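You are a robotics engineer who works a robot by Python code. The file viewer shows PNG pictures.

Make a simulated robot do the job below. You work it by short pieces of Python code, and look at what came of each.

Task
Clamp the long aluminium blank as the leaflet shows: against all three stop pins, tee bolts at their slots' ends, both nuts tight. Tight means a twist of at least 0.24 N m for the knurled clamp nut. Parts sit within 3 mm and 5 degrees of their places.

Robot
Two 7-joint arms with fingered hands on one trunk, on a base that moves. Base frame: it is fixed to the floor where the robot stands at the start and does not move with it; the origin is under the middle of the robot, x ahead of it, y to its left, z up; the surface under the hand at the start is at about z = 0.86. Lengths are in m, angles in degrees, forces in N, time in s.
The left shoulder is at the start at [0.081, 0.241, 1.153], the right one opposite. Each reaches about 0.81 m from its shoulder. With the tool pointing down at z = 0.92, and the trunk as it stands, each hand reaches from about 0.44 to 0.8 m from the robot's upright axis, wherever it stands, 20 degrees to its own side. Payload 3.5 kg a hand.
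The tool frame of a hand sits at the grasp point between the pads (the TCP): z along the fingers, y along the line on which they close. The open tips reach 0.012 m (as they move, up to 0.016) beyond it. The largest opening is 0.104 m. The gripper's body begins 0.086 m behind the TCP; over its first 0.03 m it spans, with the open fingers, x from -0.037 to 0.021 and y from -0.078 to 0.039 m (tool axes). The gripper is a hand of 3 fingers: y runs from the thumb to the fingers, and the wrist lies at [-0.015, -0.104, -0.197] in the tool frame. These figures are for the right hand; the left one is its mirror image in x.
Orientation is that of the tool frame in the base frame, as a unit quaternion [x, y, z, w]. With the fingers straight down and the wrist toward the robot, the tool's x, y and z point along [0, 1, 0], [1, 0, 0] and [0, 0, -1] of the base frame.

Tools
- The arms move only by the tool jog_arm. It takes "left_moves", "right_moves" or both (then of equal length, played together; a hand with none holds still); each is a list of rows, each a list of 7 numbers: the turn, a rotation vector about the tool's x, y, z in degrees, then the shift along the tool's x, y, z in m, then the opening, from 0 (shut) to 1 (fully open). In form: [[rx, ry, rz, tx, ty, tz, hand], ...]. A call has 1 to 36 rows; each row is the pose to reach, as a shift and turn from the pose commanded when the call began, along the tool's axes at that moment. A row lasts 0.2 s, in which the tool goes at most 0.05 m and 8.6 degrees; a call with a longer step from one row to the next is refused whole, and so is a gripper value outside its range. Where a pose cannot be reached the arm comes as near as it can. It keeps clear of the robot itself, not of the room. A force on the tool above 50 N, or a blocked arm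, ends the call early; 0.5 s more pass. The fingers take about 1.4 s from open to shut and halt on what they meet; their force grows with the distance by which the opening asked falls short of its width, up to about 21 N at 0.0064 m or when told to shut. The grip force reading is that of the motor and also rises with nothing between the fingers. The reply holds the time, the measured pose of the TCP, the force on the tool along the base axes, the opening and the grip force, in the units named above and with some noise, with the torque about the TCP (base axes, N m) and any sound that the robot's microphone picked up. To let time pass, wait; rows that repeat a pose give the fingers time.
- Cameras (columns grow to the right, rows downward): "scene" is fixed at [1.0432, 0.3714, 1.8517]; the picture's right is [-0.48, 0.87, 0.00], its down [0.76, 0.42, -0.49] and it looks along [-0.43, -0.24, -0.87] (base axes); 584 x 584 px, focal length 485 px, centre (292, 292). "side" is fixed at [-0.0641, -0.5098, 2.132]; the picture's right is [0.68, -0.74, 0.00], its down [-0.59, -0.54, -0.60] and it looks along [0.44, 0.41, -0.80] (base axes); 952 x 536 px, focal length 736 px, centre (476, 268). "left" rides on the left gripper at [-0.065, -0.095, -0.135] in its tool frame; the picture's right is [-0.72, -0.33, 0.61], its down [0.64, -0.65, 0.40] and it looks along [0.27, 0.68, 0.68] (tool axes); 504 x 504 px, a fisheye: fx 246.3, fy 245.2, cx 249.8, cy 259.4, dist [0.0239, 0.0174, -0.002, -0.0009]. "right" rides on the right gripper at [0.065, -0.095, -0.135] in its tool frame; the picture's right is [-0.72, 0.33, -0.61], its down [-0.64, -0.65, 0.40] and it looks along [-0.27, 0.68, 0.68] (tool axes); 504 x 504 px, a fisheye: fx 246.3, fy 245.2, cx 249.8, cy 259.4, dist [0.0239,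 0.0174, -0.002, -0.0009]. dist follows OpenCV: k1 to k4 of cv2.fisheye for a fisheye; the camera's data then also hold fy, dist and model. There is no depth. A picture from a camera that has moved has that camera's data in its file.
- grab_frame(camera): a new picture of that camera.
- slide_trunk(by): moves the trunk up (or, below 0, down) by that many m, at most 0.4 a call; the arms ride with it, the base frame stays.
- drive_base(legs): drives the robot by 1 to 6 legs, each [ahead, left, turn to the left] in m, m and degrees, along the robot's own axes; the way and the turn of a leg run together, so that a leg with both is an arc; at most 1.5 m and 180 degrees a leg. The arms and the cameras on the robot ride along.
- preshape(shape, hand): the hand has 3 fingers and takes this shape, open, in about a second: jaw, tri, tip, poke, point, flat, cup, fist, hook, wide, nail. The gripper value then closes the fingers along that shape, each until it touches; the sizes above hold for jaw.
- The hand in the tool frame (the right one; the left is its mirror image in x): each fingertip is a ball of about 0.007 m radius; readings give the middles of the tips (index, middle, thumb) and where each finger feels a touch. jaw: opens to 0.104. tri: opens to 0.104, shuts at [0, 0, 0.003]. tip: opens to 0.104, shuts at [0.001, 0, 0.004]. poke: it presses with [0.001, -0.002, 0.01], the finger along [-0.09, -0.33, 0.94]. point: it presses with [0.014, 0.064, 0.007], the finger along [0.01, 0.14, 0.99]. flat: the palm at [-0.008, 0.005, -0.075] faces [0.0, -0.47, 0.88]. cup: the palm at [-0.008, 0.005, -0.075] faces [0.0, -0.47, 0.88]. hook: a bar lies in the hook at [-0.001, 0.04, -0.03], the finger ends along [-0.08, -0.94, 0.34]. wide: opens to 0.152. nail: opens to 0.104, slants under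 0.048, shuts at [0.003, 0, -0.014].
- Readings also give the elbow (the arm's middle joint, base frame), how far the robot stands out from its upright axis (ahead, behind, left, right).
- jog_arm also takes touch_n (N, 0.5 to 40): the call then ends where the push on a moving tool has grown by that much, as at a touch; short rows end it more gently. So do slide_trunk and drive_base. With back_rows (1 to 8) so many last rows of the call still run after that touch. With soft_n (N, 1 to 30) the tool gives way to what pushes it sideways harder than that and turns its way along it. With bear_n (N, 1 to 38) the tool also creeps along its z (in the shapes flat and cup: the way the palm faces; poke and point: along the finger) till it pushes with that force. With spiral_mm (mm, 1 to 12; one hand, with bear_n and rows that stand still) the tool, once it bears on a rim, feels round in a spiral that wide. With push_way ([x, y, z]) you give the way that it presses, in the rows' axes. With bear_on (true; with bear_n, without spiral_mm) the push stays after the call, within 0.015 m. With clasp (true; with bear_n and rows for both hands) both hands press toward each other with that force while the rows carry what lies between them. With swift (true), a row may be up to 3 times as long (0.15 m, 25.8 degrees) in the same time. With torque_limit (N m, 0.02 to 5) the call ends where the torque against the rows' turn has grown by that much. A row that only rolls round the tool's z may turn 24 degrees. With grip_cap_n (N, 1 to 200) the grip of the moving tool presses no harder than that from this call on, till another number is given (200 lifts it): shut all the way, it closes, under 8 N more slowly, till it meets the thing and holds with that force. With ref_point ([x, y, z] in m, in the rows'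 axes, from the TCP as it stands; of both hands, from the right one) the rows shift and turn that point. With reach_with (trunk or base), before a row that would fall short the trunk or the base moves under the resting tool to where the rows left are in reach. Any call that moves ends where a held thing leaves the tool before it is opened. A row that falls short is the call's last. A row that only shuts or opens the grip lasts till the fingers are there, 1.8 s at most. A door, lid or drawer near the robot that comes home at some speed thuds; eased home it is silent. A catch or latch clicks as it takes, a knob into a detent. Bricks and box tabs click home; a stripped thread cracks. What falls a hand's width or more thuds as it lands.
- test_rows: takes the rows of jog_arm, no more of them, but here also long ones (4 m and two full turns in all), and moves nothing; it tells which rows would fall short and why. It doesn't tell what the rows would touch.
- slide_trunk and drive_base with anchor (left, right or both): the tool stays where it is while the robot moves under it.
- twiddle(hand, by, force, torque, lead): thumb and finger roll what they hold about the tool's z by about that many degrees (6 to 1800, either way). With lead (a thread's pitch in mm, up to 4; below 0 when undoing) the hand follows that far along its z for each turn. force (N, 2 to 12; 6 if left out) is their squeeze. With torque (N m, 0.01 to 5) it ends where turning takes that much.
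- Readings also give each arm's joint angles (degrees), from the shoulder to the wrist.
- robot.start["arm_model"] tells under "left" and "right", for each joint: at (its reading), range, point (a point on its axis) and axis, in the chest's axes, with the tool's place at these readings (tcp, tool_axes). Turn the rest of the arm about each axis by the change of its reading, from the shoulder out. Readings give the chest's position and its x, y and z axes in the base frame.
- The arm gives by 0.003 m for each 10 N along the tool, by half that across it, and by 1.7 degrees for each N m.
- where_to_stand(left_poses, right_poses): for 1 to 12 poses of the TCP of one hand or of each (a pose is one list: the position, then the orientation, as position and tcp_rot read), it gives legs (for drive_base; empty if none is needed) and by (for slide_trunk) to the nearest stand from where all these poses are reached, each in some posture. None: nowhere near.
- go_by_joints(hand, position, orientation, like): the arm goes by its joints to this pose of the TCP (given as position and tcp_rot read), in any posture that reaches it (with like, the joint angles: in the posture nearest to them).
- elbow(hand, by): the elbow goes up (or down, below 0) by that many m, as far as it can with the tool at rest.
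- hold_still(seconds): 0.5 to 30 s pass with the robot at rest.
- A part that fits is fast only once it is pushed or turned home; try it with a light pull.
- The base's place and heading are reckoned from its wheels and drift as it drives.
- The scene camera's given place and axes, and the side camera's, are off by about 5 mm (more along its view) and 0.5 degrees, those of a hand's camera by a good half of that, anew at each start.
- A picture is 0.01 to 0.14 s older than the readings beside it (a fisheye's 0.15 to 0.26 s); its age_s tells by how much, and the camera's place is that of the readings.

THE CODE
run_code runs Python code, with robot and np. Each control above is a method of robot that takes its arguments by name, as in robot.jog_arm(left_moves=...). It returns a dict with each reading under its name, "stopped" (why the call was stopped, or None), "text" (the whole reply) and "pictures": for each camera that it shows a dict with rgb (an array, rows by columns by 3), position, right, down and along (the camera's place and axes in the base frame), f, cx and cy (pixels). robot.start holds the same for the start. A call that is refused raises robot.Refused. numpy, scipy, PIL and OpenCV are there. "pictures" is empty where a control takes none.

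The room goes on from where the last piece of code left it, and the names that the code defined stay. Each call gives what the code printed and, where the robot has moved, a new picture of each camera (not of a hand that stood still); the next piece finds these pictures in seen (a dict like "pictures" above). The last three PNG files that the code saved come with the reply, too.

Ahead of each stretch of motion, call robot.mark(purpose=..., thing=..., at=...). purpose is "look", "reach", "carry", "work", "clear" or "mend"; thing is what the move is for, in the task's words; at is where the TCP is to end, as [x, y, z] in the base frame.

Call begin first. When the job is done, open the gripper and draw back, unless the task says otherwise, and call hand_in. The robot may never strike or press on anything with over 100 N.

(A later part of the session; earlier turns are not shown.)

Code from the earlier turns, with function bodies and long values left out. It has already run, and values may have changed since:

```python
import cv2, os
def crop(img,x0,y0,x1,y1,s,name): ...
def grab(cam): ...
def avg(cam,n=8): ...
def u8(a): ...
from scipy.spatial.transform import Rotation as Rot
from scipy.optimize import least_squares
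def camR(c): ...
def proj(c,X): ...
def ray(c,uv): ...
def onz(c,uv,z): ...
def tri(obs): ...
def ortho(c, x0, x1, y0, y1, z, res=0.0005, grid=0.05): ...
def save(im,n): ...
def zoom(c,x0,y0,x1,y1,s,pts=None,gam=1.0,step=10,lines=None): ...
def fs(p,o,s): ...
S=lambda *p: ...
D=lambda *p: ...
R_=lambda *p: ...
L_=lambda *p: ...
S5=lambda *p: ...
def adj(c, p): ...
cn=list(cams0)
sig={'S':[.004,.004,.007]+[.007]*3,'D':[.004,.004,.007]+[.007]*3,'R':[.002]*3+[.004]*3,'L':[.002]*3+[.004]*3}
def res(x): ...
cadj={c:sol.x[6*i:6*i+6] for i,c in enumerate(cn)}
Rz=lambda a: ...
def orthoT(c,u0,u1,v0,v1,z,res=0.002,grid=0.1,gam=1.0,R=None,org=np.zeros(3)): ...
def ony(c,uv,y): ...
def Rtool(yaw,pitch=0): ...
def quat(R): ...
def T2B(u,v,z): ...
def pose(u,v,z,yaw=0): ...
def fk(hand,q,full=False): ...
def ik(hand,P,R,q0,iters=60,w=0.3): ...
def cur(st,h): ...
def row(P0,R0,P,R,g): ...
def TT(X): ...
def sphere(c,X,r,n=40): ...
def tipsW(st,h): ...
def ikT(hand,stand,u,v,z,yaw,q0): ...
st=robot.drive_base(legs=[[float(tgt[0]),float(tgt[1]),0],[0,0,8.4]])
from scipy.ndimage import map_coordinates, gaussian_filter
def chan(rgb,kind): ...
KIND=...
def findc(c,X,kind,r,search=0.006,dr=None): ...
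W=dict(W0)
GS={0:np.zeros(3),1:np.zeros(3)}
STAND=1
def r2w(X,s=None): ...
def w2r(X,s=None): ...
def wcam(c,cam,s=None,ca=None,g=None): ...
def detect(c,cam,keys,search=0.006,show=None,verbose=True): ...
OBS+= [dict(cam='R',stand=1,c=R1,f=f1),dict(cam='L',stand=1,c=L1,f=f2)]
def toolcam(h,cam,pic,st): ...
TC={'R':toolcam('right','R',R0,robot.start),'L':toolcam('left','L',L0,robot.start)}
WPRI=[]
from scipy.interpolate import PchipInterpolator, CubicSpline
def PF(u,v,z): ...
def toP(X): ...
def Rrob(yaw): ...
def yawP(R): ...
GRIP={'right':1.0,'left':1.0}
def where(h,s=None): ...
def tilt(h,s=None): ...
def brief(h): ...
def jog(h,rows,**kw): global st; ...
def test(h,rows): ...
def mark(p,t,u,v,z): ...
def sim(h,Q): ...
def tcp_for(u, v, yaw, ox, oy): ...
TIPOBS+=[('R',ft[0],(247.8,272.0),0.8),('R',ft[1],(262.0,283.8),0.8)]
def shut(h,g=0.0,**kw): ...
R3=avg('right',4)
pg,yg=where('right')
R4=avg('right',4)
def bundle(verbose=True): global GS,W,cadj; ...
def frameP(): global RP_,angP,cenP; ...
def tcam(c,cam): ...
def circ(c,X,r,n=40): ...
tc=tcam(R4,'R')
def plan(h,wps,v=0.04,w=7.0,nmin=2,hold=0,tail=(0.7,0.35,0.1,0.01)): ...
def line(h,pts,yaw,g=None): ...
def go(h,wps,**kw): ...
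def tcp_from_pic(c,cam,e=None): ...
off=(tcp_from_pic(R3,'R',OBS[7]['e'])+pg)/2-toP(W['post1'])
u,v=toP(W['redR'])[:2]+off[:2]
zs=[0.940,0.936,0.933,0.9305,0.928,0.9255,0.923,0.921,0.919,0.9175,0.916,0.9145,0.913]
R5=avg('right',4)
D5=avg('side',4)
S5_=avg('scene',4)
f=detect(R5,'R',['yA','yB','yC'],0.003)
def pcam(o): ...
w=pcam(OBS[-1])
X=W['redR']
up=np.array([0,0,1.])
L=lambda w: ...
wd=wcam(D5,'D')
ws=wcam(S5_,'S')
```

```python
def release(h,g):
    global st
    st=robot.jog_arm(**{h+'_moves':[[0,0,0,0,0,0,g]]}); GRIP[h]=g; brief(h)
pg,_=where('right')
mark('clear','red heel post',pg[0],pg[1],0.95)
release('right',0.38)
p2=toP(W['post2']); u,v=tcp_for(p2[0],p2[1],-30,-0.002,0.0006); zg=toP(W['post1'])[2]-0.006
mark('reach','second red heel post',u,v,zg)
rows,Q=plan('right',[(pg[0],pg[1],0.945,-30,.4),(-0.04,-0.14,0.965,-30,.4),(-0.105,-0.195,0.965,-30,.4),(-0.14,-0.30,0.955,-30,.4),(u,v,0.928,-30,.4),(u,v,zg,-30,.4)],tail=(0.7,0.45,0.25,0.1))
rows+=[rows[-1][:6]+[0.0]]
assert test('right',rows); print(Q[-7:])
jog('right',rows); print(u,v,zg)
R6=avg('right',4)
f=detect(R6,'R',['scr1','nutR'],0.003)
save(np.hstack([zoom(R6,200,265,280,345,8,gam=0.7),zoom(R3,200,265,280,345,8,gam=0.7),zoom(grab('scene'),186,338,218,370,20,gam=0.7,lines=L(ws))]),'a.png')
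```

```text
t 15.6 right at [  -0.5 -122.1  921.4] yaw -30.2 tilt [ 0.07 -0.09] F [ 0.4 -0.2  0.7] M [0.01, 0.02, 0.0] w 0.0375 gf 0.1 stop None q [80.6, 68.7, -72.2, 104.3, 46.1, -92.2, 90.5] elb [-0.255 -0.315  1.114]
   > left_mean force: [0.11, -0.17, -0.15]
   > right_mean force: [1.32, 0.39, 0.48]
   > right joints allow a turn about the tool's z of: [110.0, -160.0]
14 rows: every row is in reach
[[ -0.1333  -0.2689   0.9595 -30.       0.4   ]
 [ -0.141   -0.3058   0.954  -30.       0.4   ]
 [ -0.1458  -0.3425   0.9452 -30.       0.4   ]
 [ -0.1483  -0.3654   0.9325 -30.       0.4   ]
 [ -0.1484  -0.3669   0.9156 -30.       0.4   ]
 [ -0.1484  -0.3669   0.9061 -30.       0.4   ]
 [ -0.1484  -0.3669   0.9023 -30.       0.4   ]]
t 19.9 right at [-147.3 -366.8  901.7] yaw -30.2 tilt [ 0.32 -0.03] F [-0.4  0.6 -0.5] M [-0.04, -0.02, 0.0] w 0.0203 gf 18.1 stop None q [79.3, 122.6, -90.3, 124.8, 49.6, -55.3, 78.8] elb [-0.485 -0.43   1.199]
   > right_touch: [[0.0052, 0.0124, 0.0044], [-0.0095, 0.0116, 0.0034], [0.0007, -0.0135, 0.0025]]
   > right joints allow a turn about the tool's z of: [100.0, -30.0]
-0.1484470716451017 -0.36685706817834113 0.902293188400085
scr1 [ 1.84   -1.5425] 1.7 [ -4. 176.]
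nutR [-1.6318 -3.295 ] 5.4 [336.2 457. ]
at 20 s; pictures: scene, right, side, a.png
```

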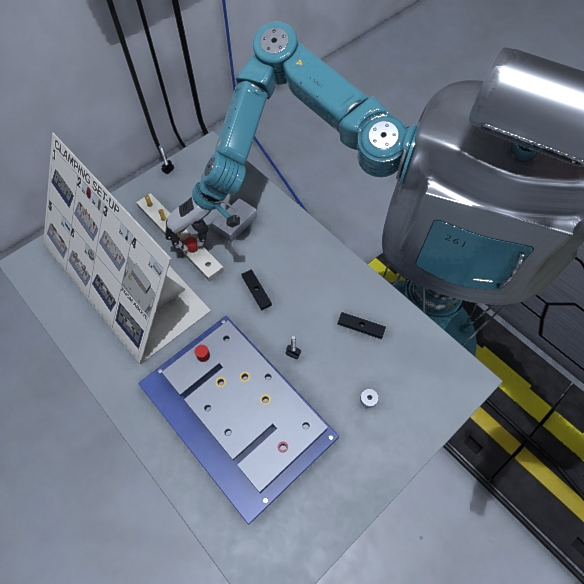

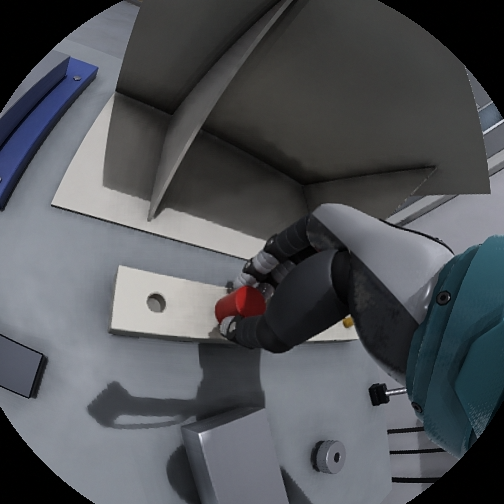

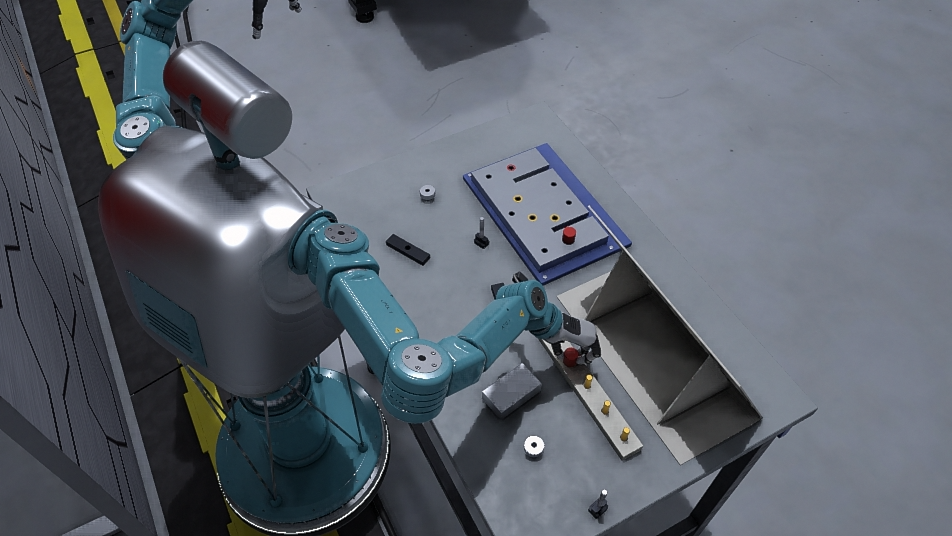

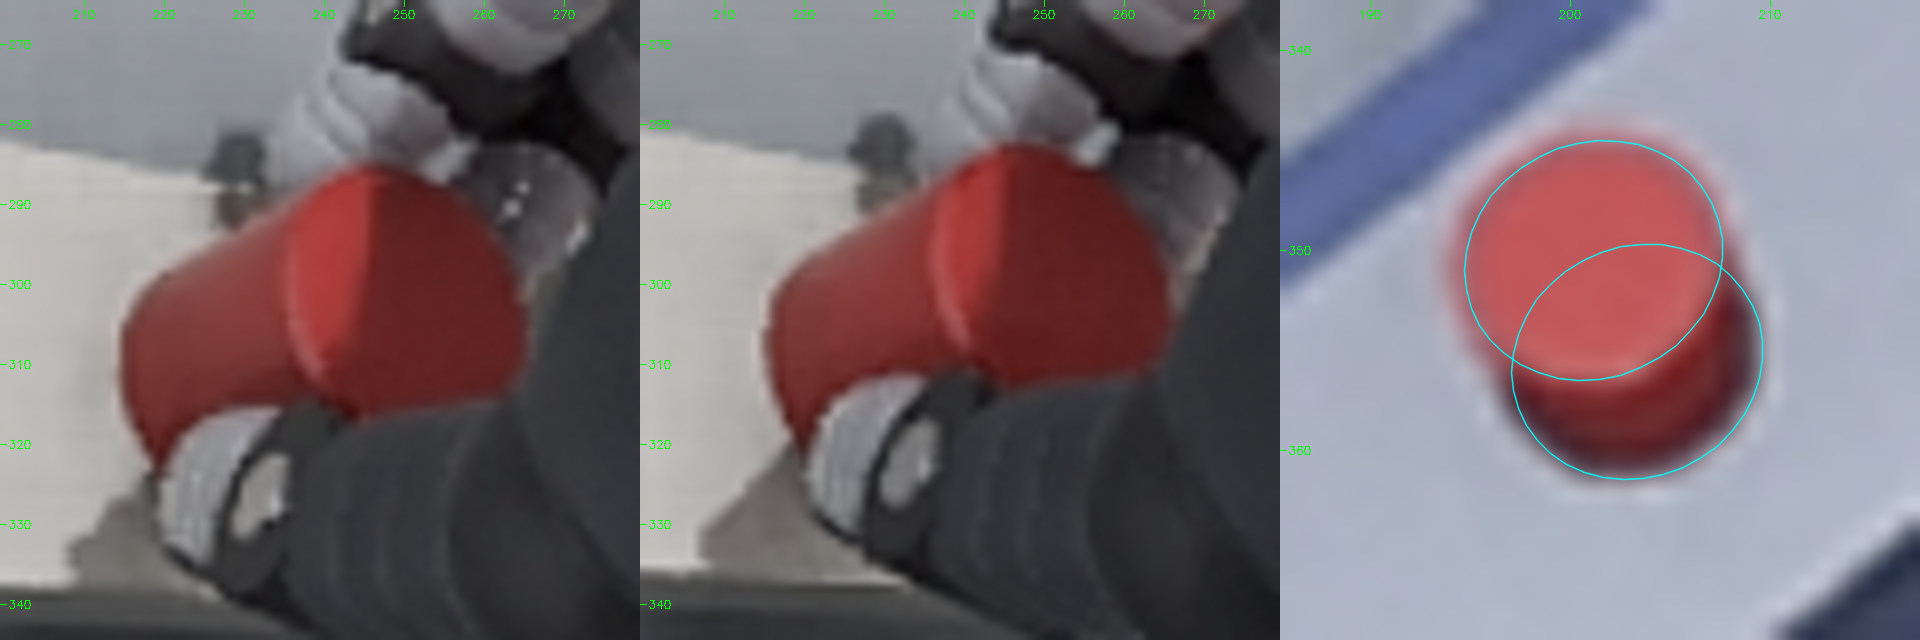

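```python
def shift_between(a,b,pts,kind,rng=5):
    A=gaussian_filter(chan(a['rgb'],kind),0.5); B=gaussian_filter(chan(b['rgb'],kind),0.5)
    m=np.zeros(A.shape,np.uint8); cv2.polylines(m,[np.int32(pts)],False,1,5); yy,xx=np.nonzero(m); ref=A[yy,xx]; best=[]
    for dx in np.arange(-rng,rng+.01,0.1):
        for dy in np.arange(-rng,rng+.01,0.1):
            s=map_coordinates(B,[yy+dy,xx+dx],order=1); best.append((np.corrcoef(ref,s)[0,1],dx,dy))
    return max(best)
edge=[(217,315),(215,306),(219,298),(232,291),(244,283),(250,283),(260,289),(265,298)]
cc,dx,dy=shift_between(R3,R6,edge,'r'); print(cc,dx,dy)
def px2tool(cam,c,X,d):
    t=tcam(c,cam); uv=proj(t,np.array(X)); return onz(t,uv+np.array(d),X[2])-X
dpost=px2tool('R',R6,np.array([-0.002,0.001,0.004]),(dx,dy)); print(dpost)
off1=tcp_from_pic(R5,'R',OBS[9]['e'])-toP(W['redR']); print(off1, 'post1 in tool',Rtool(-30).T@-off1)
off2=off1-Rtool(-30)@dpost
u,v=toP(W['redL'])[:2]+off2[:2]; print(u,v)
pg,_=where('right')
mark('carry','second red heel post',u,v,0.921)
go('right',[(pg[0],pg[1],0.925,-30,0),(-0.138,-0.32,0.96,-30,0),(-0.10,-0.19,0.975,-30,0),(-0.05,-0.04,0.975,-30,0),(-0.012,0.09,0.962,-30,0),(u,v,0.942,-30,0)])
R7=avg('right',4)
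f=detect(R7,'R',['redL','h3','scr2','nutL','yC'],0.003,'b.png')
save(zoom(R7,180,265,280,345,8,gam=0.7),'a.png')
```

```text
0.9879292446001575 -0.7000000000000153 2.299999999999974
[-0.0003 -0.0021  0.    ]
[0.0007 0.0022 0.0213] post1 in tool [-0.0023  0.0005  0.0213]
0.002583136362738381 0.1248709191548085
18 rows: every row is in reach
t 23.7 right at [ -0.9 124.9 942. ] yaw -29.5 tilt [ 0.06 -0.25] F [ 0.2 -0.  -1.7] M [0.01, 0.02, 0.0] w 0.018 gf 20.5 stop None q [92.3, 25.7, -79.5, 74.7, 44.7, -103.1, 98.7] elb [-0.197 -0.098  1.121]
   > right_touch: [[0.0042, 0.0121, 0.0041], [-0.0087, 0.0113, 0.0043], [0.0002, -0.014, 0.0037]]
   > right joints allow a turn about the tool's z of: [40.0, -140.0]
redL [2.3349 1.3687] 2.7 [213.  315.2]
h3 [1.8753 1.6358] 4.1 [214.9 385.5]
scr2 [1.4987 0.8754] 2.9 [151.9 416.5]
nutL [2.0937 2.3956] 0.1 [168.5 544.5]
yC [2.5084 1.4801] 4.0 [290.7 355.1]
at 24 s; pictures: scene, right, side, b.png, a.png
```

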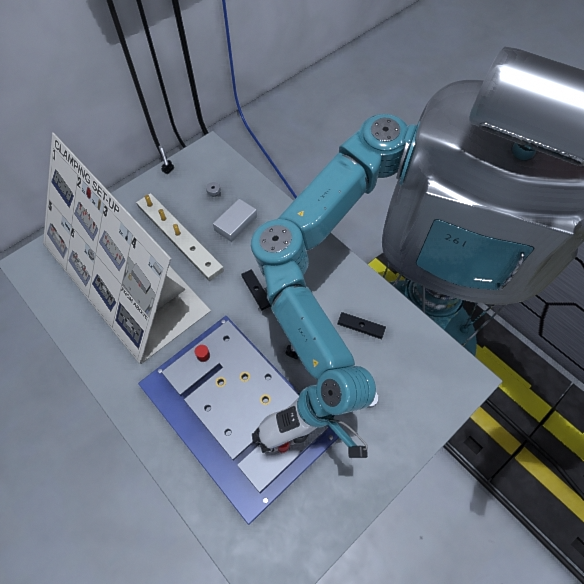

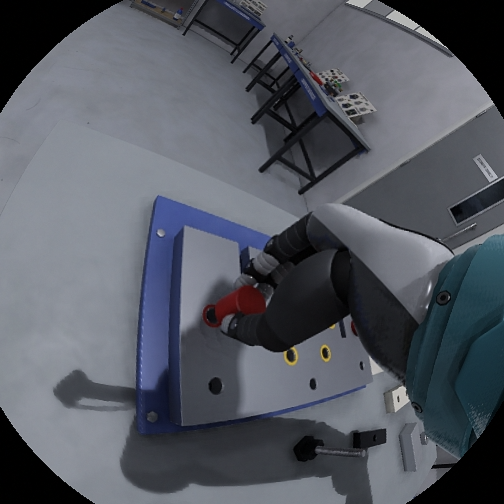

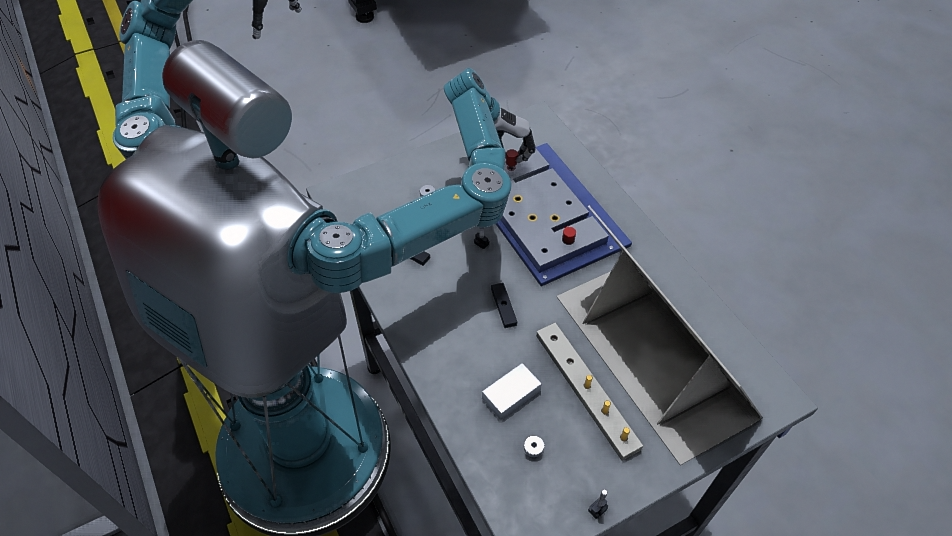

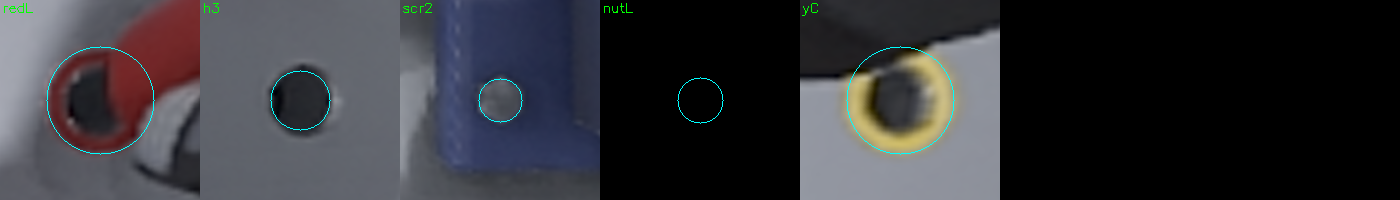

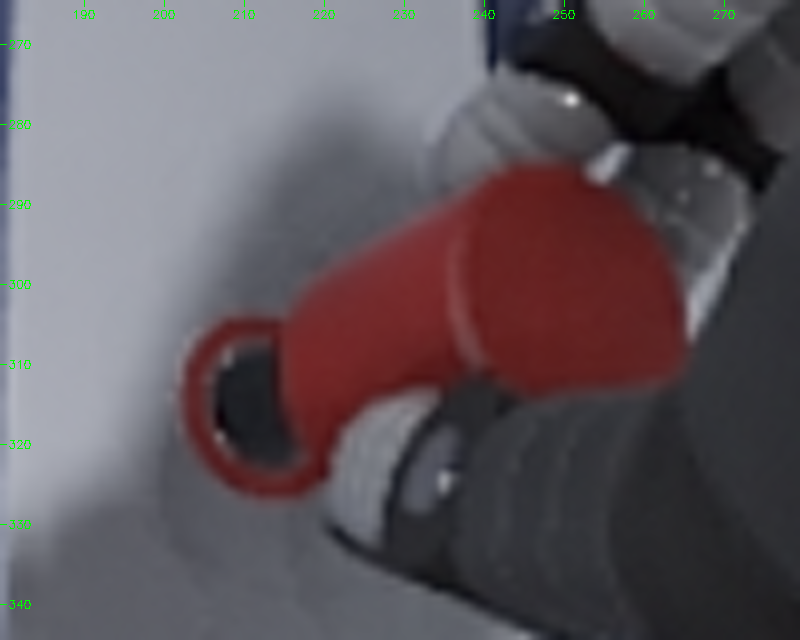

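```python
def loc(c,cam,f,sxy=0.004,sz=0.0008):
    # pose of the tool in the plate frame from one picture
    w0=wcam(c,cam); Rw=camR(w0); X=np.array([W[k] for k in f]); UV=np.array(list(f.values()))
    def mk(x): return adj(w0,np.r_[Rw@x[:3],x[3:]])
    def res(x): return np.r_[((proj(mk(x),X)-UV)/0.3).ravel(),x[:3]/[sxy,sxy,sz],x[3:]/0.0015]
    s=least_squares(res,np.zeros(6),x_scale=0.001); w=mk(s.x); t=tcam(c,cam); R=camR(w).T@camR(t)
    print('loc shift mm',(RP_.T@s.x[:3]*1000).round(1),'res',np.abs(res(s.x)[:-6]*0.3).max().round(2))
    return toP(w['position']-R@t['position']),RP_.T@R,w
f={k:f[k] for k in ['redL','h3','scr2','yC']}
OBS.append(dict(cam='R',stand=1,c=R7,f=f,sig=0.0008)); bundle()
off1=loc(R5,'R',OBS[9]['f'])[0]-toP(W['redR']); print(off1)
cc,dx,dy=shift_between(R5,R7,edge,'r'); dpost=px2tool('R',R7,np.array([-0.002,0.001,0.004]),(dx,dy)); print(cc,dpost)
pt,Rt,w=loc(R7,'R',f); print(pt,where('right'))
want=toP(W['redL'])+off1-Rtool(-30)@dpost; print(want)
```

```text
rms px [0.14, 0.12, 0.16, 0.11, 0.14, 0.11, 0.16, 0.08, 0.05, 0.07, 0.12]
R [-0.0002  0.002  -0.0037  0.001  -0.0003 -0.0042] L [ 0.0019  0.0011  0.0008 -0.0002  0.001   0.0049] {0: array([0., 0., 0.]), 1: array([-0.    ,  0.0044,  0.0062])} -18.678419588746063 [0.8438 0.1462 0.8991]
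pic errs mm [array([-0.2,  0.5, -0.1,  0.1,  0.4,  0.3]), array([ 1.3,  0. , -1.4,  0.1, -0. , -0.1]), array([-0.4, -0.9,  0.5, -0.5, -0. , -0.5]), array([ 0.6,  1.3, -0.1,  0.8, -0.5, -0.3])]
loc shift mm [ 1.2  0.3 -0.3] res 0.06
[0.0004 0.0027 0.0219]
0.9617569027337297 [ 0.0002 -0.0025  0.    ]
loc shift mm [-1.3 -0.8 -0.1] res 0.22
[-0.0013  0.123   0.942 ] (array([-0.002,  0.125,  0.942]), np.float64(-29.386183498989965))
[0.0025 0.1249 0.921 ]
at 24 s; pictures: none, as the robot has not moved
```

```python
RC={h:cur(st,h)[1] for h in ('left','right')}   # filtered estimate of the commanded orientation
def upd(h,rv=None,a=0.35):
    Rp=RC[h] if rv is None else RC[h]@Rot.from_rotvec(np.radians(rv)).as_matrix()
    e=Rot.from_matrix(Rp.T@cur(st,h)[1]).as_rotvec()
    if np.linalg.norm(e)>np.radians(1.5): a=1
    RC[h]=Rp@Rot.from_rotvec(a*e).as_matrix()
def jog(h,rows,**kw):
    global st
    st=robot.jog_arm(**{h+'_moves':rows},**kw); GRIP[h]=rows[-1][6]; upd(h,rows[-1][:3]); brief(h); return st
def release(h,g): jog(h,[[0,0,0,0,0,0,g]])
def plan(h,wps,v=0.04,w=7.0,nmin=2,hold=0,tail=(0.7,0.35,0.1,0.01),p0=None):
    R0=RC[h]; y0=yawP(R0); p0=where(h)[0] if p0 is None else p0; P0=w2r(PF(*p0))
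    K=np.array([list(p0)+[y0,GRIP[h]]]+[list(a) for a in wps],float)
    seg=np.maximum(np.linalg.norm(np.diff(K[:,:3],axis=0),axis=1)/v,np.abs(np.diff(K[:,3]))/w)+1e-6
    s=np.r_[0,np.cumsum(seg)]; f=PchipInterpolator(s,K)
    ss=np.linspace(0,s[-1],400); Q=f(ss)
    d=np.r_[0,np.cumsum(np.maximum(np.linalg.norm(np.diff(Q[:,:3],axis=0),axis=1)/v,np.abs(np.diff(Q[:,3]))/w)+1e-9)]
    head=[0.45,0.85] if d[-1]>2.5 else [0.6]
    sp=np.array(head+[1.0]*max(0,int(np.ceil(d[-1]-sum(head)-sum(tail))))+list(tail)); fr=np.cumsum(sp)/sp.sum()
    Q=f(np.interp(fr*d[-1],d,ss))
    E=Rot.from_matrix(R0@Rrob(y0).T).as_rotvec()
    rows=[row(P0,R0,w2r(PF(*q[:3])),Rot.from_rotvec(E*(1-a)).as_matrix()@Rrob(q[3]),float(np.clip(q[4],0,1))) for q,a in zip(Q,fr)]
    return rows+[rows[-1]]*hold,Q
def go(h,wps,**kw):
    pk={k:kw.pop(k) for k in ('v','w','nmin','hold','tail','p0') if k in kw}
    rows,Q=plan(h,wps,**pk)
    assert test(h,rows)
    return jog(h,rows,**kw)
def rel(h,ds,g=None,yaws=None):
    # shifts in the plate frame from the commanded pose; yaws about the vertical
    R=Rz(angP-np.degrees(GS[STAND][2])); g=GRIP[h] if g is None else g
    gs=g if np.ndim(g) else [g]*len(ds); yaws=[0]*len(ds) if yaws is None else yaws
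    return [row(np.zeros(3),RC[h],R@np.array(d,float),Rz(y)@RC[h],gg) for d,gg,y in zip(ds,gs,yaws)]
def insert(h,d,z0,zs,**kw):
    fr=[0.5,0.9]+[1]*(len(zs)-2)
    return jog(h,rel(h,[(d[0]*a,d[1]*a,z-z0) for a,z in zip(fr,zs)]),**kw)
d=want-pt
insert('right',d,pt[2],[0.940,0.937,0.934,0.931,0.928,0.9255,0.923,0.921,0.919,0.9175,0.916,0.9145,0.913],touch_n=4)
R8=avg('right',4); f=detect(R8,'R',['h3','scr2'],0.003)
pt,Rt,w=loc(R8,'R',f); print(pt); X=W['redL']; wd=wcam(D5,'D')
save(np.hstack([zoom(R8,200,265,280,345,8,gam=0.7,lines=L(w)),zoom(avg('side',3),496,146,528,178,20,gam=0.7,lines=L(wd))]),'a.png')
```

```text
t 26.2 right at [  1.4 127.  922.4] yaw -29.4 tilt [-0.02 -0.16] F [-1.1 -1.4  0.3] M [0.04, 0.03, -0.03] w 0.0181 gf 21.3 stop stopped in row 10 (right hand): the force on the tool changed by as much as was asked; the commanded pose now lies on the row's line, as far along as the tool got q [91.3, 25.0, -81.4, 73.0, 44.6, -100.4, 99.8] elb [-0.199 -0.093  1.11 ]
   > right_touch: [[0.0033, 0.0114, 0.0035], [-0.0092, 0.0118, 0.0037], [-0.0008, -0.0143, 0.0029]]
   > right joints allow a turn about the tool's z of: [40.0, -140.0]
   > stopped in row 10 (right hand): the force on the tool changed by as much as was asked; the commanded pose now lies on the row's line, as far along as the tool got
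h3 [-1.2619 -0.7954] 4.2 [233.2 389.7]
scr2 [-1.1665 -0.9215] 3.6 [165.3 424.5]
loc shift mm [1.2 0.9 0.2] res 0.05
[0.0023 0.1272 0.923 ]
at 26 s; pictures: scene, right, side, a.png
```

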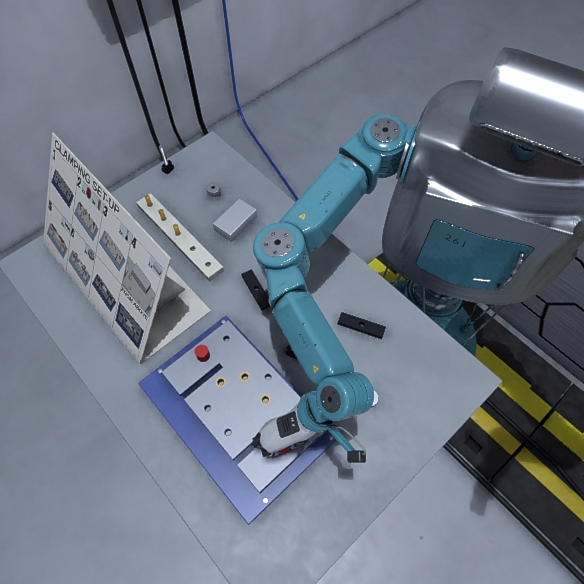

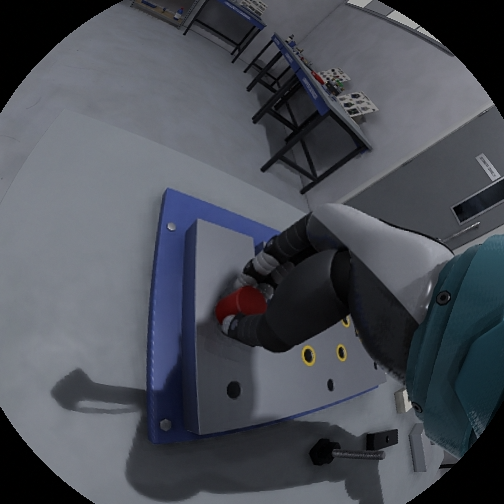

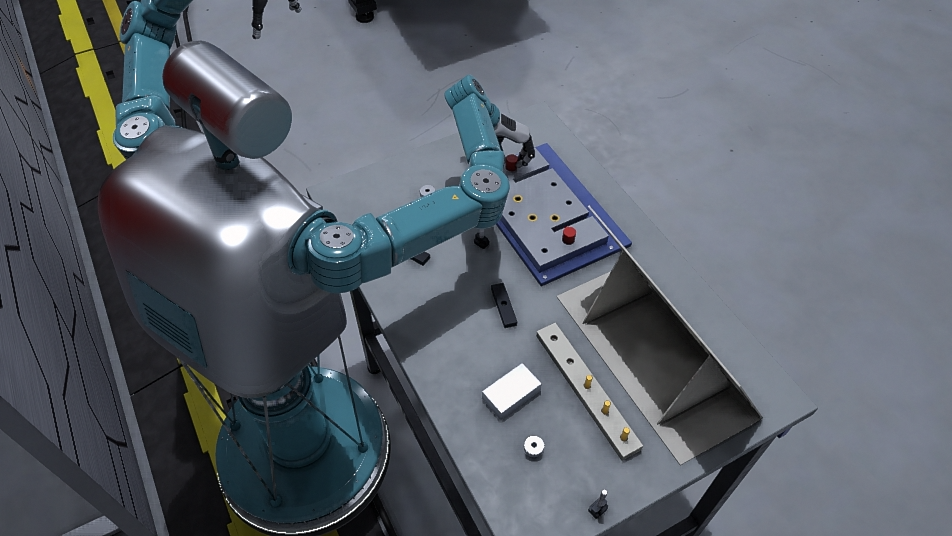

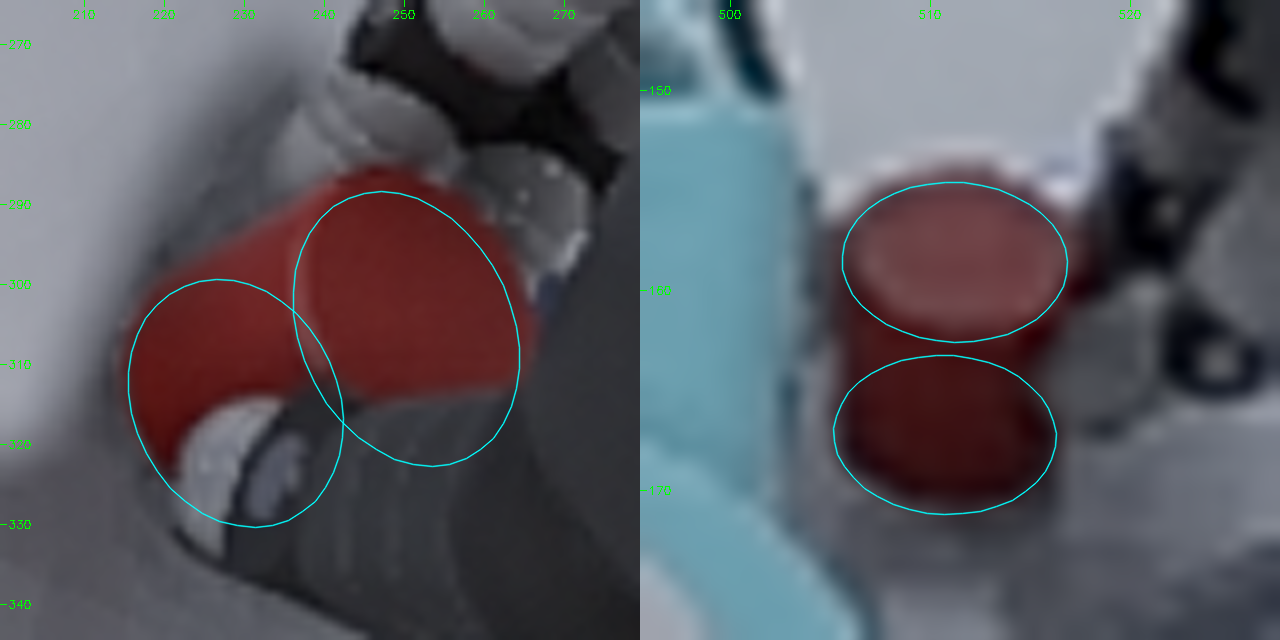

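```python
OBS[-1]['sig']=0.004
OBS.append(dict(cam='R',stand=1,c=R8,f=f))
# rack holes as extra landmarks
w6=wcam(R6,'R'); W['rk1']=W['post1'].copy(); W['rk1'][2]-=0.028; W['rk2']=W['post2'].copy(); W['rk2'][2]=W['rk1'][2]
KIND['rk1']=KIND['rk2']=('d',0.007)
S8=avg('scene',4); D8=avg('side',4)
OBS[0]['f'].update(detect(S8,'S',['rk1','rk2'],0.003)); OBS[1]['f'].update(detect(D8,'D',['rk1','rk2'],0.003))
OBS.append(dict(cam='R',stand=1,c=R6,f=detect(R6,'R',['rk1','nutR'],0.005,'b.png')))
bundle()
for k in ['rk1','rk2','post1','pin1','pin2','pin3']: print(k,toP(W[k])*1000)
pg,_=where('right')
mark('clear','second red heel post',pg[0],pg[1],0.95)
release('right',0.36)
pk=toP(W['pin1']); u,v=tcp_for(pk[0],pk[1],-30,-0.002,0.001); zg=pk[2]-0.0045
mark('reach','first stop pin',u,v,zg)
rows,Q=plan('right',[(pg[0],pg[1],0.945,-30,.36),(-0.03,0.06,0.97,-30,.32),(-0.095,-0.17,0.97,-30,.28),(-0.14,-0.35,0.955,-30,.28),(u,v,0.932,-30,.28),(u,v,zg,-30,.28)],tail=(0.7,0.45,0.25,0.1))
rows+=[rows[-1][:6]+[0.0]]
assert test('right',rows)
jog('right',rows); print(u,v,zg,st['right_fingertips'])
R9=avg('right',4)
f=detect(R9,'R',['rk1','rk2','nutR'],0.003)
pt,Rt,w=loc(R9,'R',f); print(pt); X=W['pin1']
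save(zoom(R9,200,265,280,345,10,gam=0.7,lines=[circ(w,X,.005),circ(w,X-0.002*up,.006),circ(w,X-0.030*up,.006)]),'a.png')
```

```text
rk1 [-0.096   0.2842] 7.4 [207.6 263.8]
rk2 [0.4879 0.5869] 7.5 [192.2 248.1]
rk1 [-0.723  -1.1412] 8.4 [553.6 337.6]
rk2 [-0.5507 -0.7136] 7.7 [569.7 360.8]
rk1 [-2.3158 -2.2067] 7.6 [156.  302.5]
nutR [-1.8053 -3.4064] 5.4 [336.2 457. ]
rms px [0.13, 0.12, 0.16, 0.11, 0.14, 0.12, 0.17, 0.12, 0.04, 0.05, 0.09, 0.03, 0.09]
R [-0.0003  0.0019 -0.0044  0.0011 -0.0003 -0.0039] L [0.0018 0.0011 0.0003 0.     0.0007 0.0046] {0: array([0., 0., 0.]), 1: array([0.0005, 0.0043, 0.0057])} -18.666578886659256 [0.8433 0.1462 0.8996]
pic errs mm [array([-0. , -0.1,  0.5, -0.2, -0.3, -0.1]), array([ 1.3,  2.5,  0.2,  0.3, -0.3, -0.3]), array([-0. , -0.2,  0.1, -0.2,  0. , -0. ]), array([-0.9, -0.4,  0. , -0.3,  0.7, -1. ])]
rk1 [-149.5344 -310.0115  878.8697]
rk2 [-149.0388 -369.5987  878.9084]
post1 [-148.7392 -309.2109  908.1415]
pin1 [-148.9363 -429.4847  910.2816]
pin2 [-149.1486 -489.0941  910.0602]
pin3 [-148.5857 -548.7008  909.7318]
t 27.7 right at [  3.6 129.2 920.7] yaw -29.4 tilt [-0.02 -0.16] F [-0.8 -0.7 -0.1] M [0.02, 0.02, -0.01] w 0.0371 gf 0.1 stop None q [91.3, 25.0, -81.4, 72.9, 44.6, -100.3, 99.7] elb [-0.198 -0.093  1.11 ]
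   > left_mean force: [0.14, -0.06, -0.03]
   > right_mean force: [-0.84, -0.29, 0.19]
   > right joints allow a turn about the tool's z of: [40.0, -140.0]
21 rows: every row is in reach
t 33.9 right at [-150.8 -427.9  904.3] yaw -30.2 tilt [-0.22  0.27] F [ 0.9 -0.1  0. ] M [-0.01, 0.0, 0.01] w 0.0032 gf 20.8 stop None q [95.1, 127.0, -97.6, 115.2, 56.5, -55.0, 58.4] elb [-0.518 -0.435  1.163]
   > right_touch: [[0.004, 0.0086, 0.0043], [-0.006, 0.0033, 0.0025], [0.0, -0.0016, 0.0024]]
   > right joints allow a turn about the tool's z of: [110.0, -190.0]
-0.14880232862512258 -0.4272526492465147 0.9057816259327135 [[0.0071, 0.0108, 0.0032], [-0.0104, 0.0021, 0.0019], [0.0001, -0.0066, 0.0016]]
rk1 [-0.2529 -0.0326] 7.9 [ 68.7 282.9]
rk2 [-0.5839 -0.3027] 7.4 [154. 299.]
nutR [-1.041  -0.6681] 5.5 [293.9 474.9]
loc shift mm [ 0.6  0.1 -0.6] res 0.22
[-0.1513 -0.4286  0.905 ]
at 34 s; pictures: scene, right, side, b.png, a.png
```

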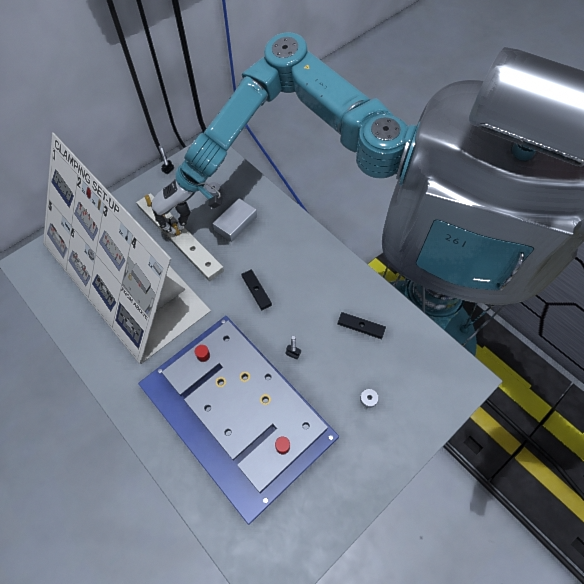

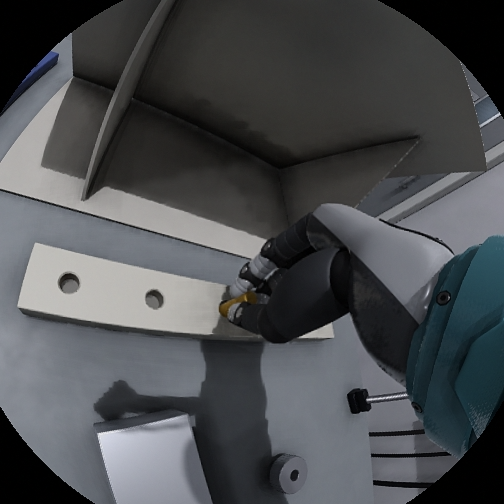

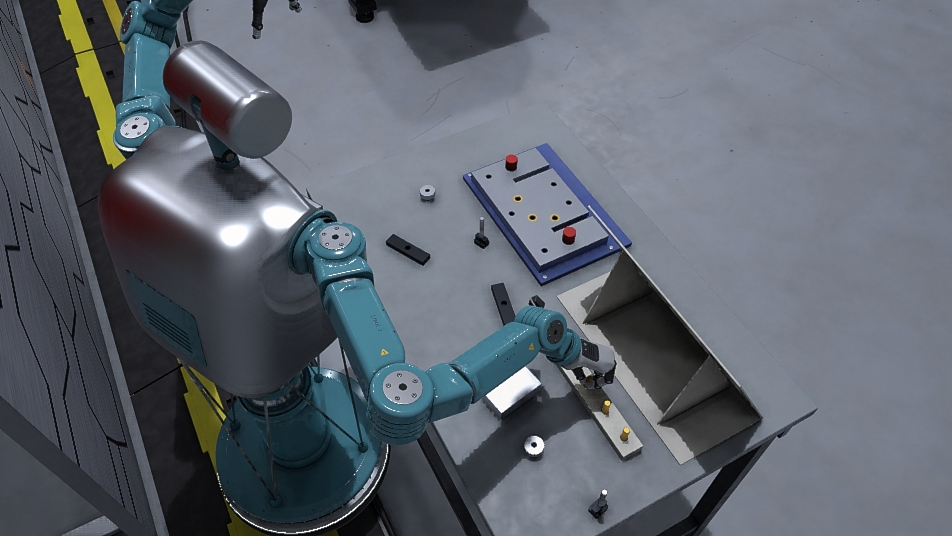

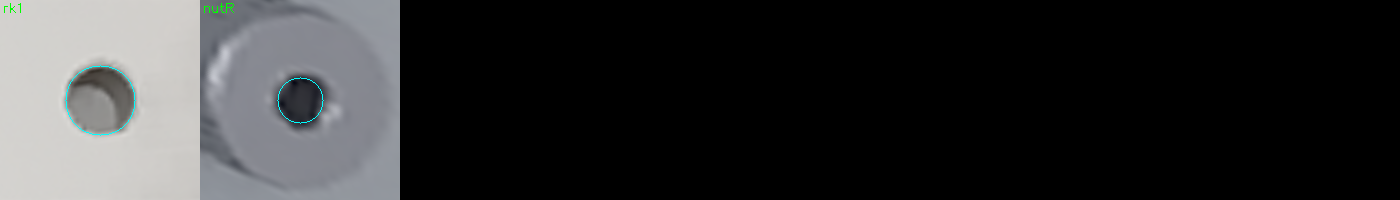

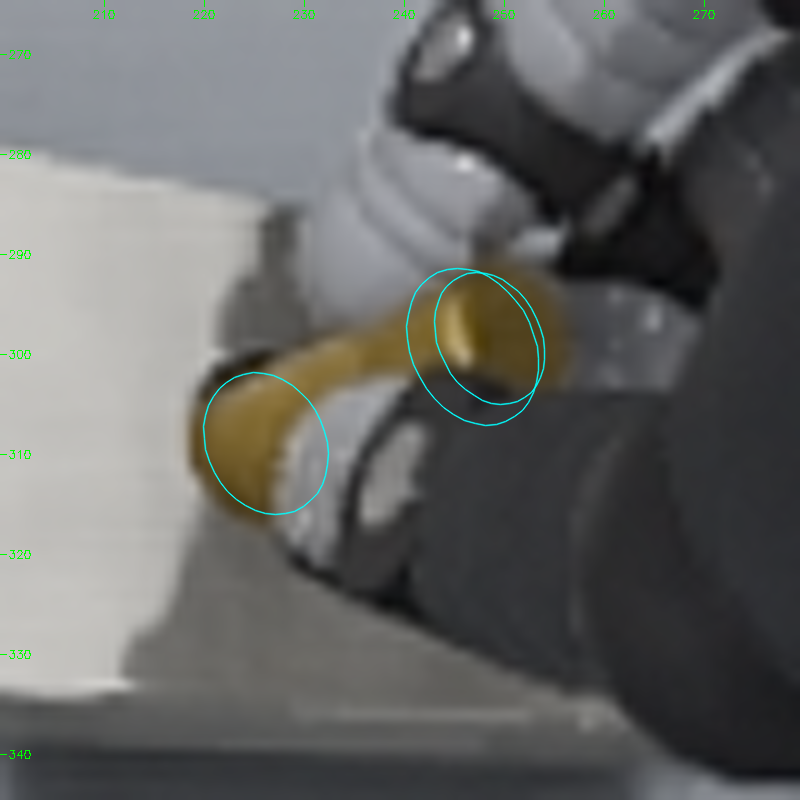

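```python
OBS.append(dict(cam='R',stand=1,c=R9,f=f))
PC={h:cur(st,h)[0] for h in ('left','right')}; PC['right']=(PC['right']+w2r(PF(*pt)))/2
def jog(h,rows,free=True,**kw):
    global st
    st=robot.jog_arm(**{h+'_moves':rows},**kw); GRIP[h]=rows[-1][6]
    d=RC[h]@np.array(rows[-1][3:6]); Pp=PC[h]+d; Pm=cur(st,h)[0]; a=0.3+min(0.25,np.linalg.norm(d))
    if st['stopped'] or any(k in kw for k in ('bear_n','soft_n')):
        Pp[2]=Pm[2]
        if np.linalg.norm(Pp-Pm)>0.004: a=1
    elif np.linalg.norm(Pp-Pm)>0.005: a=1; print('!! off by',(Pm-Pp).round(4))
    PC[h]=Pp+a*(Pm-Pp); upd(h,rows[-1][:3]); brief(h); print('   est',(est(h)*1000).round(1),round(yawP(RC[h]),1)); return st
def est(h): return toP(r2w(PC[h]))
def go(h,wps,**kw):
    pk={k:kw.pop(k) for k in ('v','w','nmin','hold','tail') if k in kw}; sh=kw.pop('shut',None)
    rows,Q=plan(h,wps,p0=est(h),**pk)
    if sh is not None: rows+=[rows[-1][:6]+[sh]]
    assert test(h,rows)
    return jog(h,rows,**kw)
pg=est('right'); offp=pg-toP(W['pin1']); print(offp)
u,v=toP(W['yC'])[:2]+offp[:2]
mark('carry','first stop pin',u,v,0.92)
go('right',[(pg[0],pg[1],0.928,-30,0),(-0.14,-0.37,0.962,-30,0),(-0.095,-0.19,0.975,-30,0),(-0.05,-0.02,0.968,-30,0),(u,v,0.946,-30,0)],hold=2)
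print(u,v,st['right_fingertips'])
R10=avg('right',4); S10=avg('scene',4); D10=avg('side',4)
f=detect(R10,'R',['yC','h2','h3','h5','yB'],0.003,'b.png')
save(np.hstack([zoom(R10,190,265,280,345,9,gam=0.7),zoom(S10,245,375,285,415,18,gam=0.7),zoom(D10,502,170,532,210,18,gam=0.7)]),'a.png')
```

```text
[-0.0021  0.0012 -0.0057]
19 rows: every row is in reach
t 35.0 right at [-149.9 -421.7  934.6] yaw -30.2 tilt [-0.22  0.27] F [-0.9 -0.7  0.6] M [-0.01, 0.03, 0.01] w 0.0002 gf 20.9 stop stopped in row 3 (right hand): the held thing left the tool; the commanded pose is now the measured one q [93.0, 127.4, -90.8, 117.1, 60.6, -59.4, 57.2] elb [-0.519 -0.435  1.171]
   > right joints allow a turn about the tool's z of: [100.0, -150.0]
   > stopped in row 3 (right hand): the held thing left the tool; the commanded pose is now the measured one
   est [-149.9 -421.7  934.6] -30.1
-0.03723988721705231 0.03338295411770783 [[0.0053, -0.0003, 0.0013], [-0.0109, 0.0028, 0.0036], [-0.0027, 0.0, -0.0016]]
yC [-4.5624  2.2594] 0.4 [-152.6  104.4]
h2 [-2.5679  1.6662] 0.1 [-158.7  130. ]
h3 [ 4.5624 -2.2594] 1.5 [-187.6  110.5]
h5 [-2.7918  2.3294] 0.0 [-97.   54.9]
yB [ 0.8968 -2.9691] 0.7 [-117.3  106.4]
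at 35 s; pictures: scene, right, side, b.png
```

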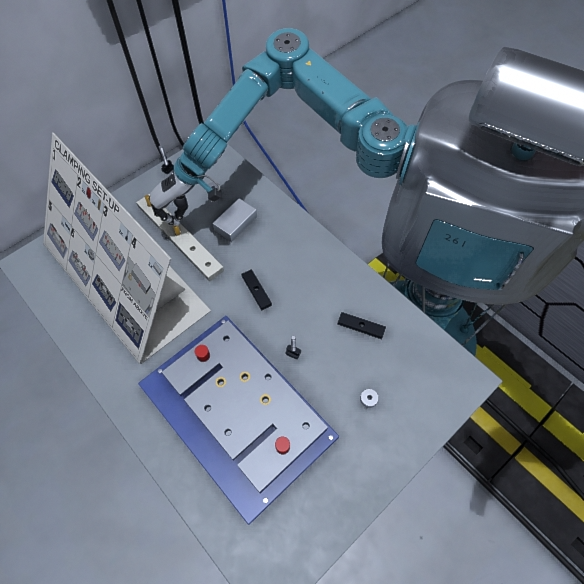

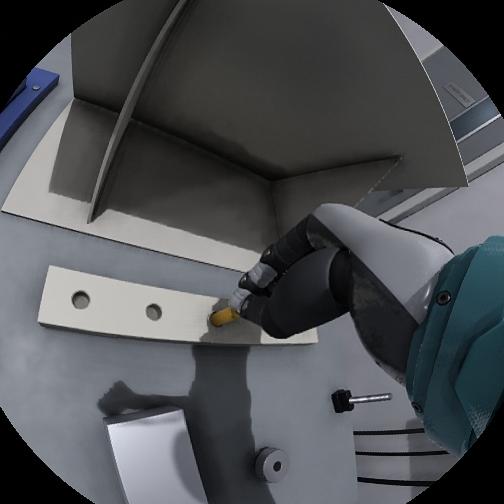

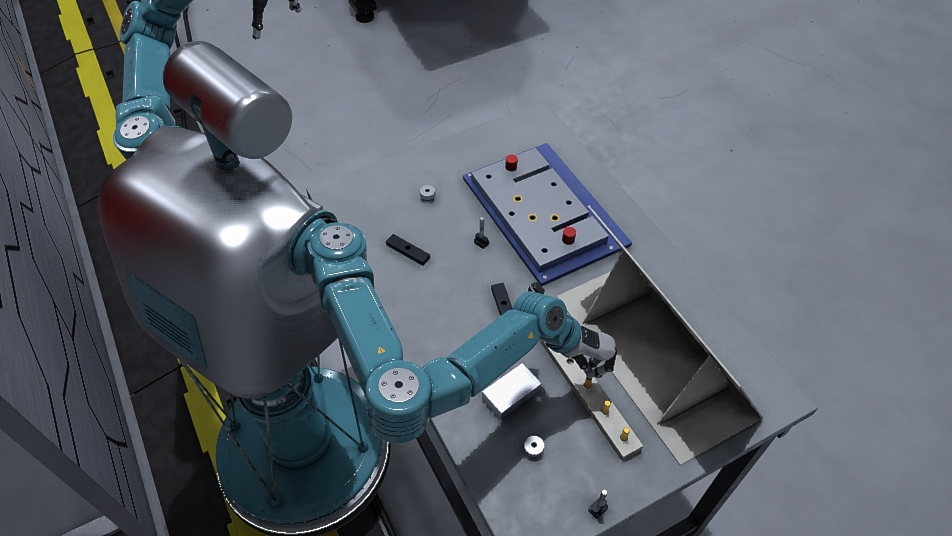

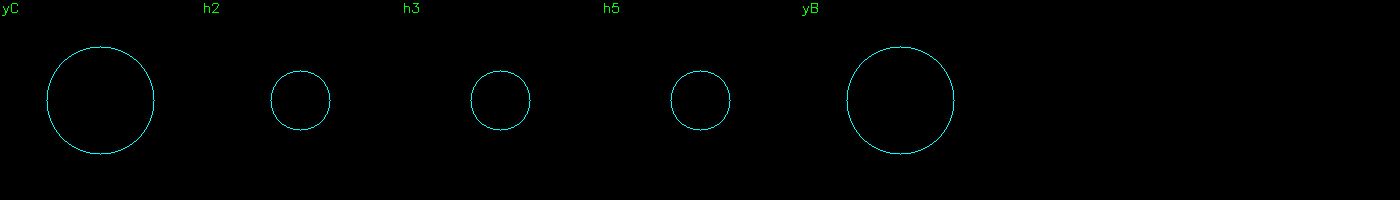

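```python
f=detect(R10,'R',['rk1','rk2','nutR'],0.003)
pt,Rt,w=loc(R10,'R',f); print(pt,est('right'))
ws=wcam(S10,'S'); wd=wcam(D10,'D')
def pinl(w,X): return [circ(w,X,.0045),circ(w,X-0.002*up,.006),circ(w,X-0.031*up,.006)]
save(np.hstack([zoom(R10,190,275,270,345,10,gam=0.7,lines=pinl(w,W['pin1'])),zoom(S10,160,210,195,245,20,gam=0.7,lines=pinl(ws,W['pin1'])),zoom(D10,572,365,607,400,20,gam=0.7,lines=pinl(wd,W['pin1']))]),'a.png')
print(detect(S10,'S',['rk1','rk2','pin3'],0.003))
```

```text
rk1 [-0.4049 -1.6143] 7.6 [ 80.3 299.7]
rk2 [-0.4831 -1.8518] 7.3 [153.4 311.7]
nutR [-0.0069 -2.3243] 5.7 [276.9 466. ]
loc shift mm [ 0.4  1.8 -0.1] res 0.28
[-0.1504 -0.4196  0.9359] [-0.1499 -0.4217  0.9346]
rk1 [0.2836 0.2541] 7.5 [207.6 263.8]
rk2 [ 0.032  -0.0947] 7.5 [192.2 248.1]
pin3 [0.2178 0.9179] 3.6 [146.7 196.7]
{'rk1': array([207.5692, 263.7692]), 'rk2': array([192.2408, 248.0806]), 'pin3': array([146.6961, 196.699 ])}
at 35 s; pictures: none, as the robot has not moved
```

```python
save(np.hstack([zoom(R10,190,275,270,345,8,gam=0.7,lines=pinl(w,W['pin1'])),zoom(S10,160,210,195,245,16,gam=0.7,lines=pinl(ws,W['pin1'])),zoom(D10,572,365,607,400,16,gam=0.7,lines=pinl(wd,W['pin1']))]),'a.png')
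```

```text
at 35 s; pictures: a.png
```

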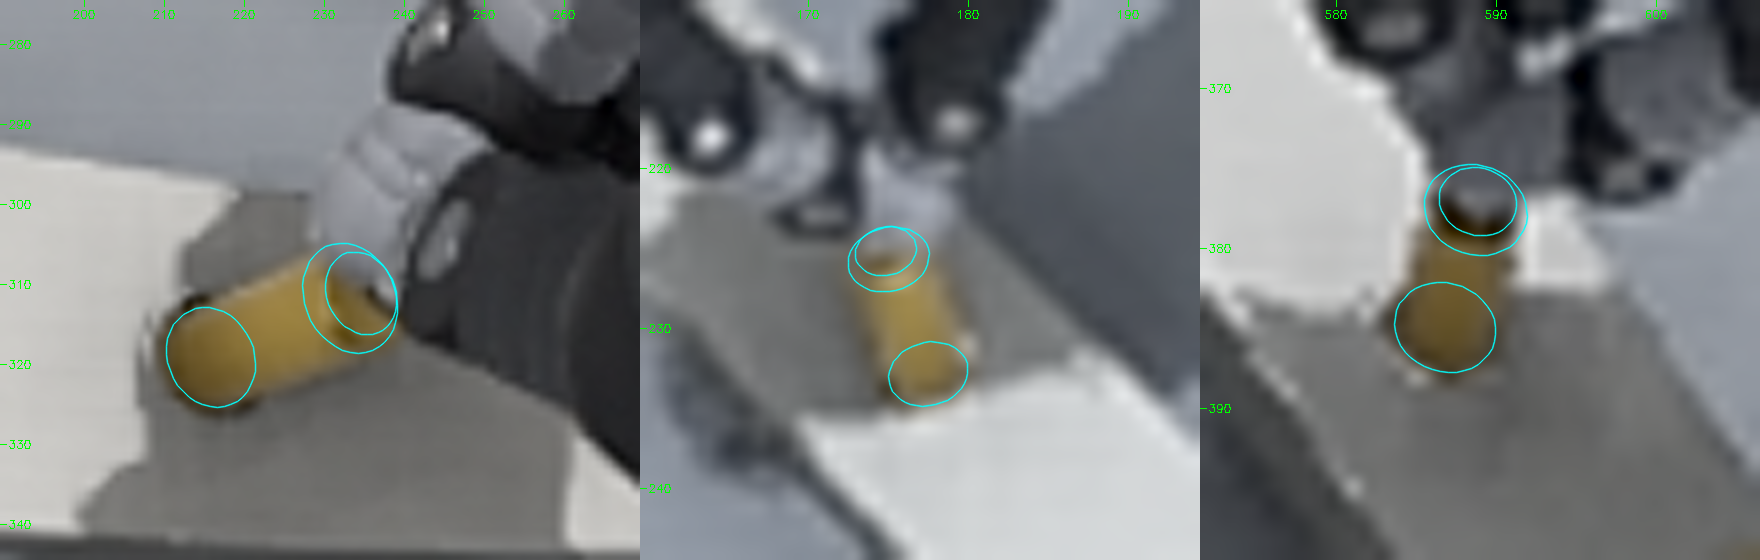

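```python
PC['right']=(PC['right']+w2r(PF(*pt)))/2
pk=toP(W['pin1']); u,v=tcp_for(pk[0],pk[1],-30,-0.0022,0.001); zg=pk[2]-0.007
mark('mend','first stop pin',u,v,zg)
p=est('right')
ds=[((u-p[0])*.4,(v-p[1])*.4,0),((u-p[0])*.85,(v-p[1])*.85,-0.002),(u-p[0],v-p[1],-0.008),(u-p[0],v-p[1],-0.018),(u-p[0],v-p[1],zg-p[2]+0.004),(u-p[0],v-p[1],zg-p[2]),(u-p[0],v-p[1],zg-p[2]),(u-p[0],v-p[1],zg-p[2])]
jog('right',rel('right',ds,g=0.24),grip_cap_n=8); print(u,v,zg,st['right_fingertips'])
R11=avg('right',4); f=detect(R11,'R',['rk1','rk2','nutR'],0.003)
pt,Rt,w=loc(R11,'R',f); print(pt,'pin in tool',Rt.T@(toP(W['pin1'])-pt))
save(zoom(R11,200,265,280,345,10,gam=0.7,lines=pinl(w,W['pin1'])),'a.png')
```

```text
t 36.7 right at [-149.1 -427.1  903.3] yaw -30.2 tilt [-0.31  0.19] F [0.3 0.  0.2] M [0.0, -0.05, -0.01] w 0.0264 gf 0.1 stop None q [94.7, 126.3, -98.1, 114.8, 55.9, -54.7, 59.3] elb [-0.515 -0.438  1.159]
   > left_mean force: [0.1, 0.08, 0.4]
   > right_mean force: [-0.19, 0.11, 0.06]
   > right joints allow a turn about the tool's z of: [120.0, -190.0]
   est [-148.8 -427.1  903.3] -30.1
-0.14870232862512256 -0.4270794441657578 0.9032816259327134 [[0.0059, 0.0196, 0.0045], [-0.0108, 0.0202, 0.0037], [0.0004, -0.0208, 0.0016]]
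rk1 [-0.5057 -0.0652] 7.7 [ 69.7 285.5]
rk2 [-0.7118  0.0763] 7.2 [156.  301.3]
nutR [ 0.032  -0.0947] 5.2 [296.4 476.6]
loc shift mm [0.4 0.1 0.3] res 0.26
[-0.1491 -0.4275  0.903 ] pin in tool [-0.0016  0.0011 -0.0073]
at 37 s; pictures: scene, right, side, a.png
```

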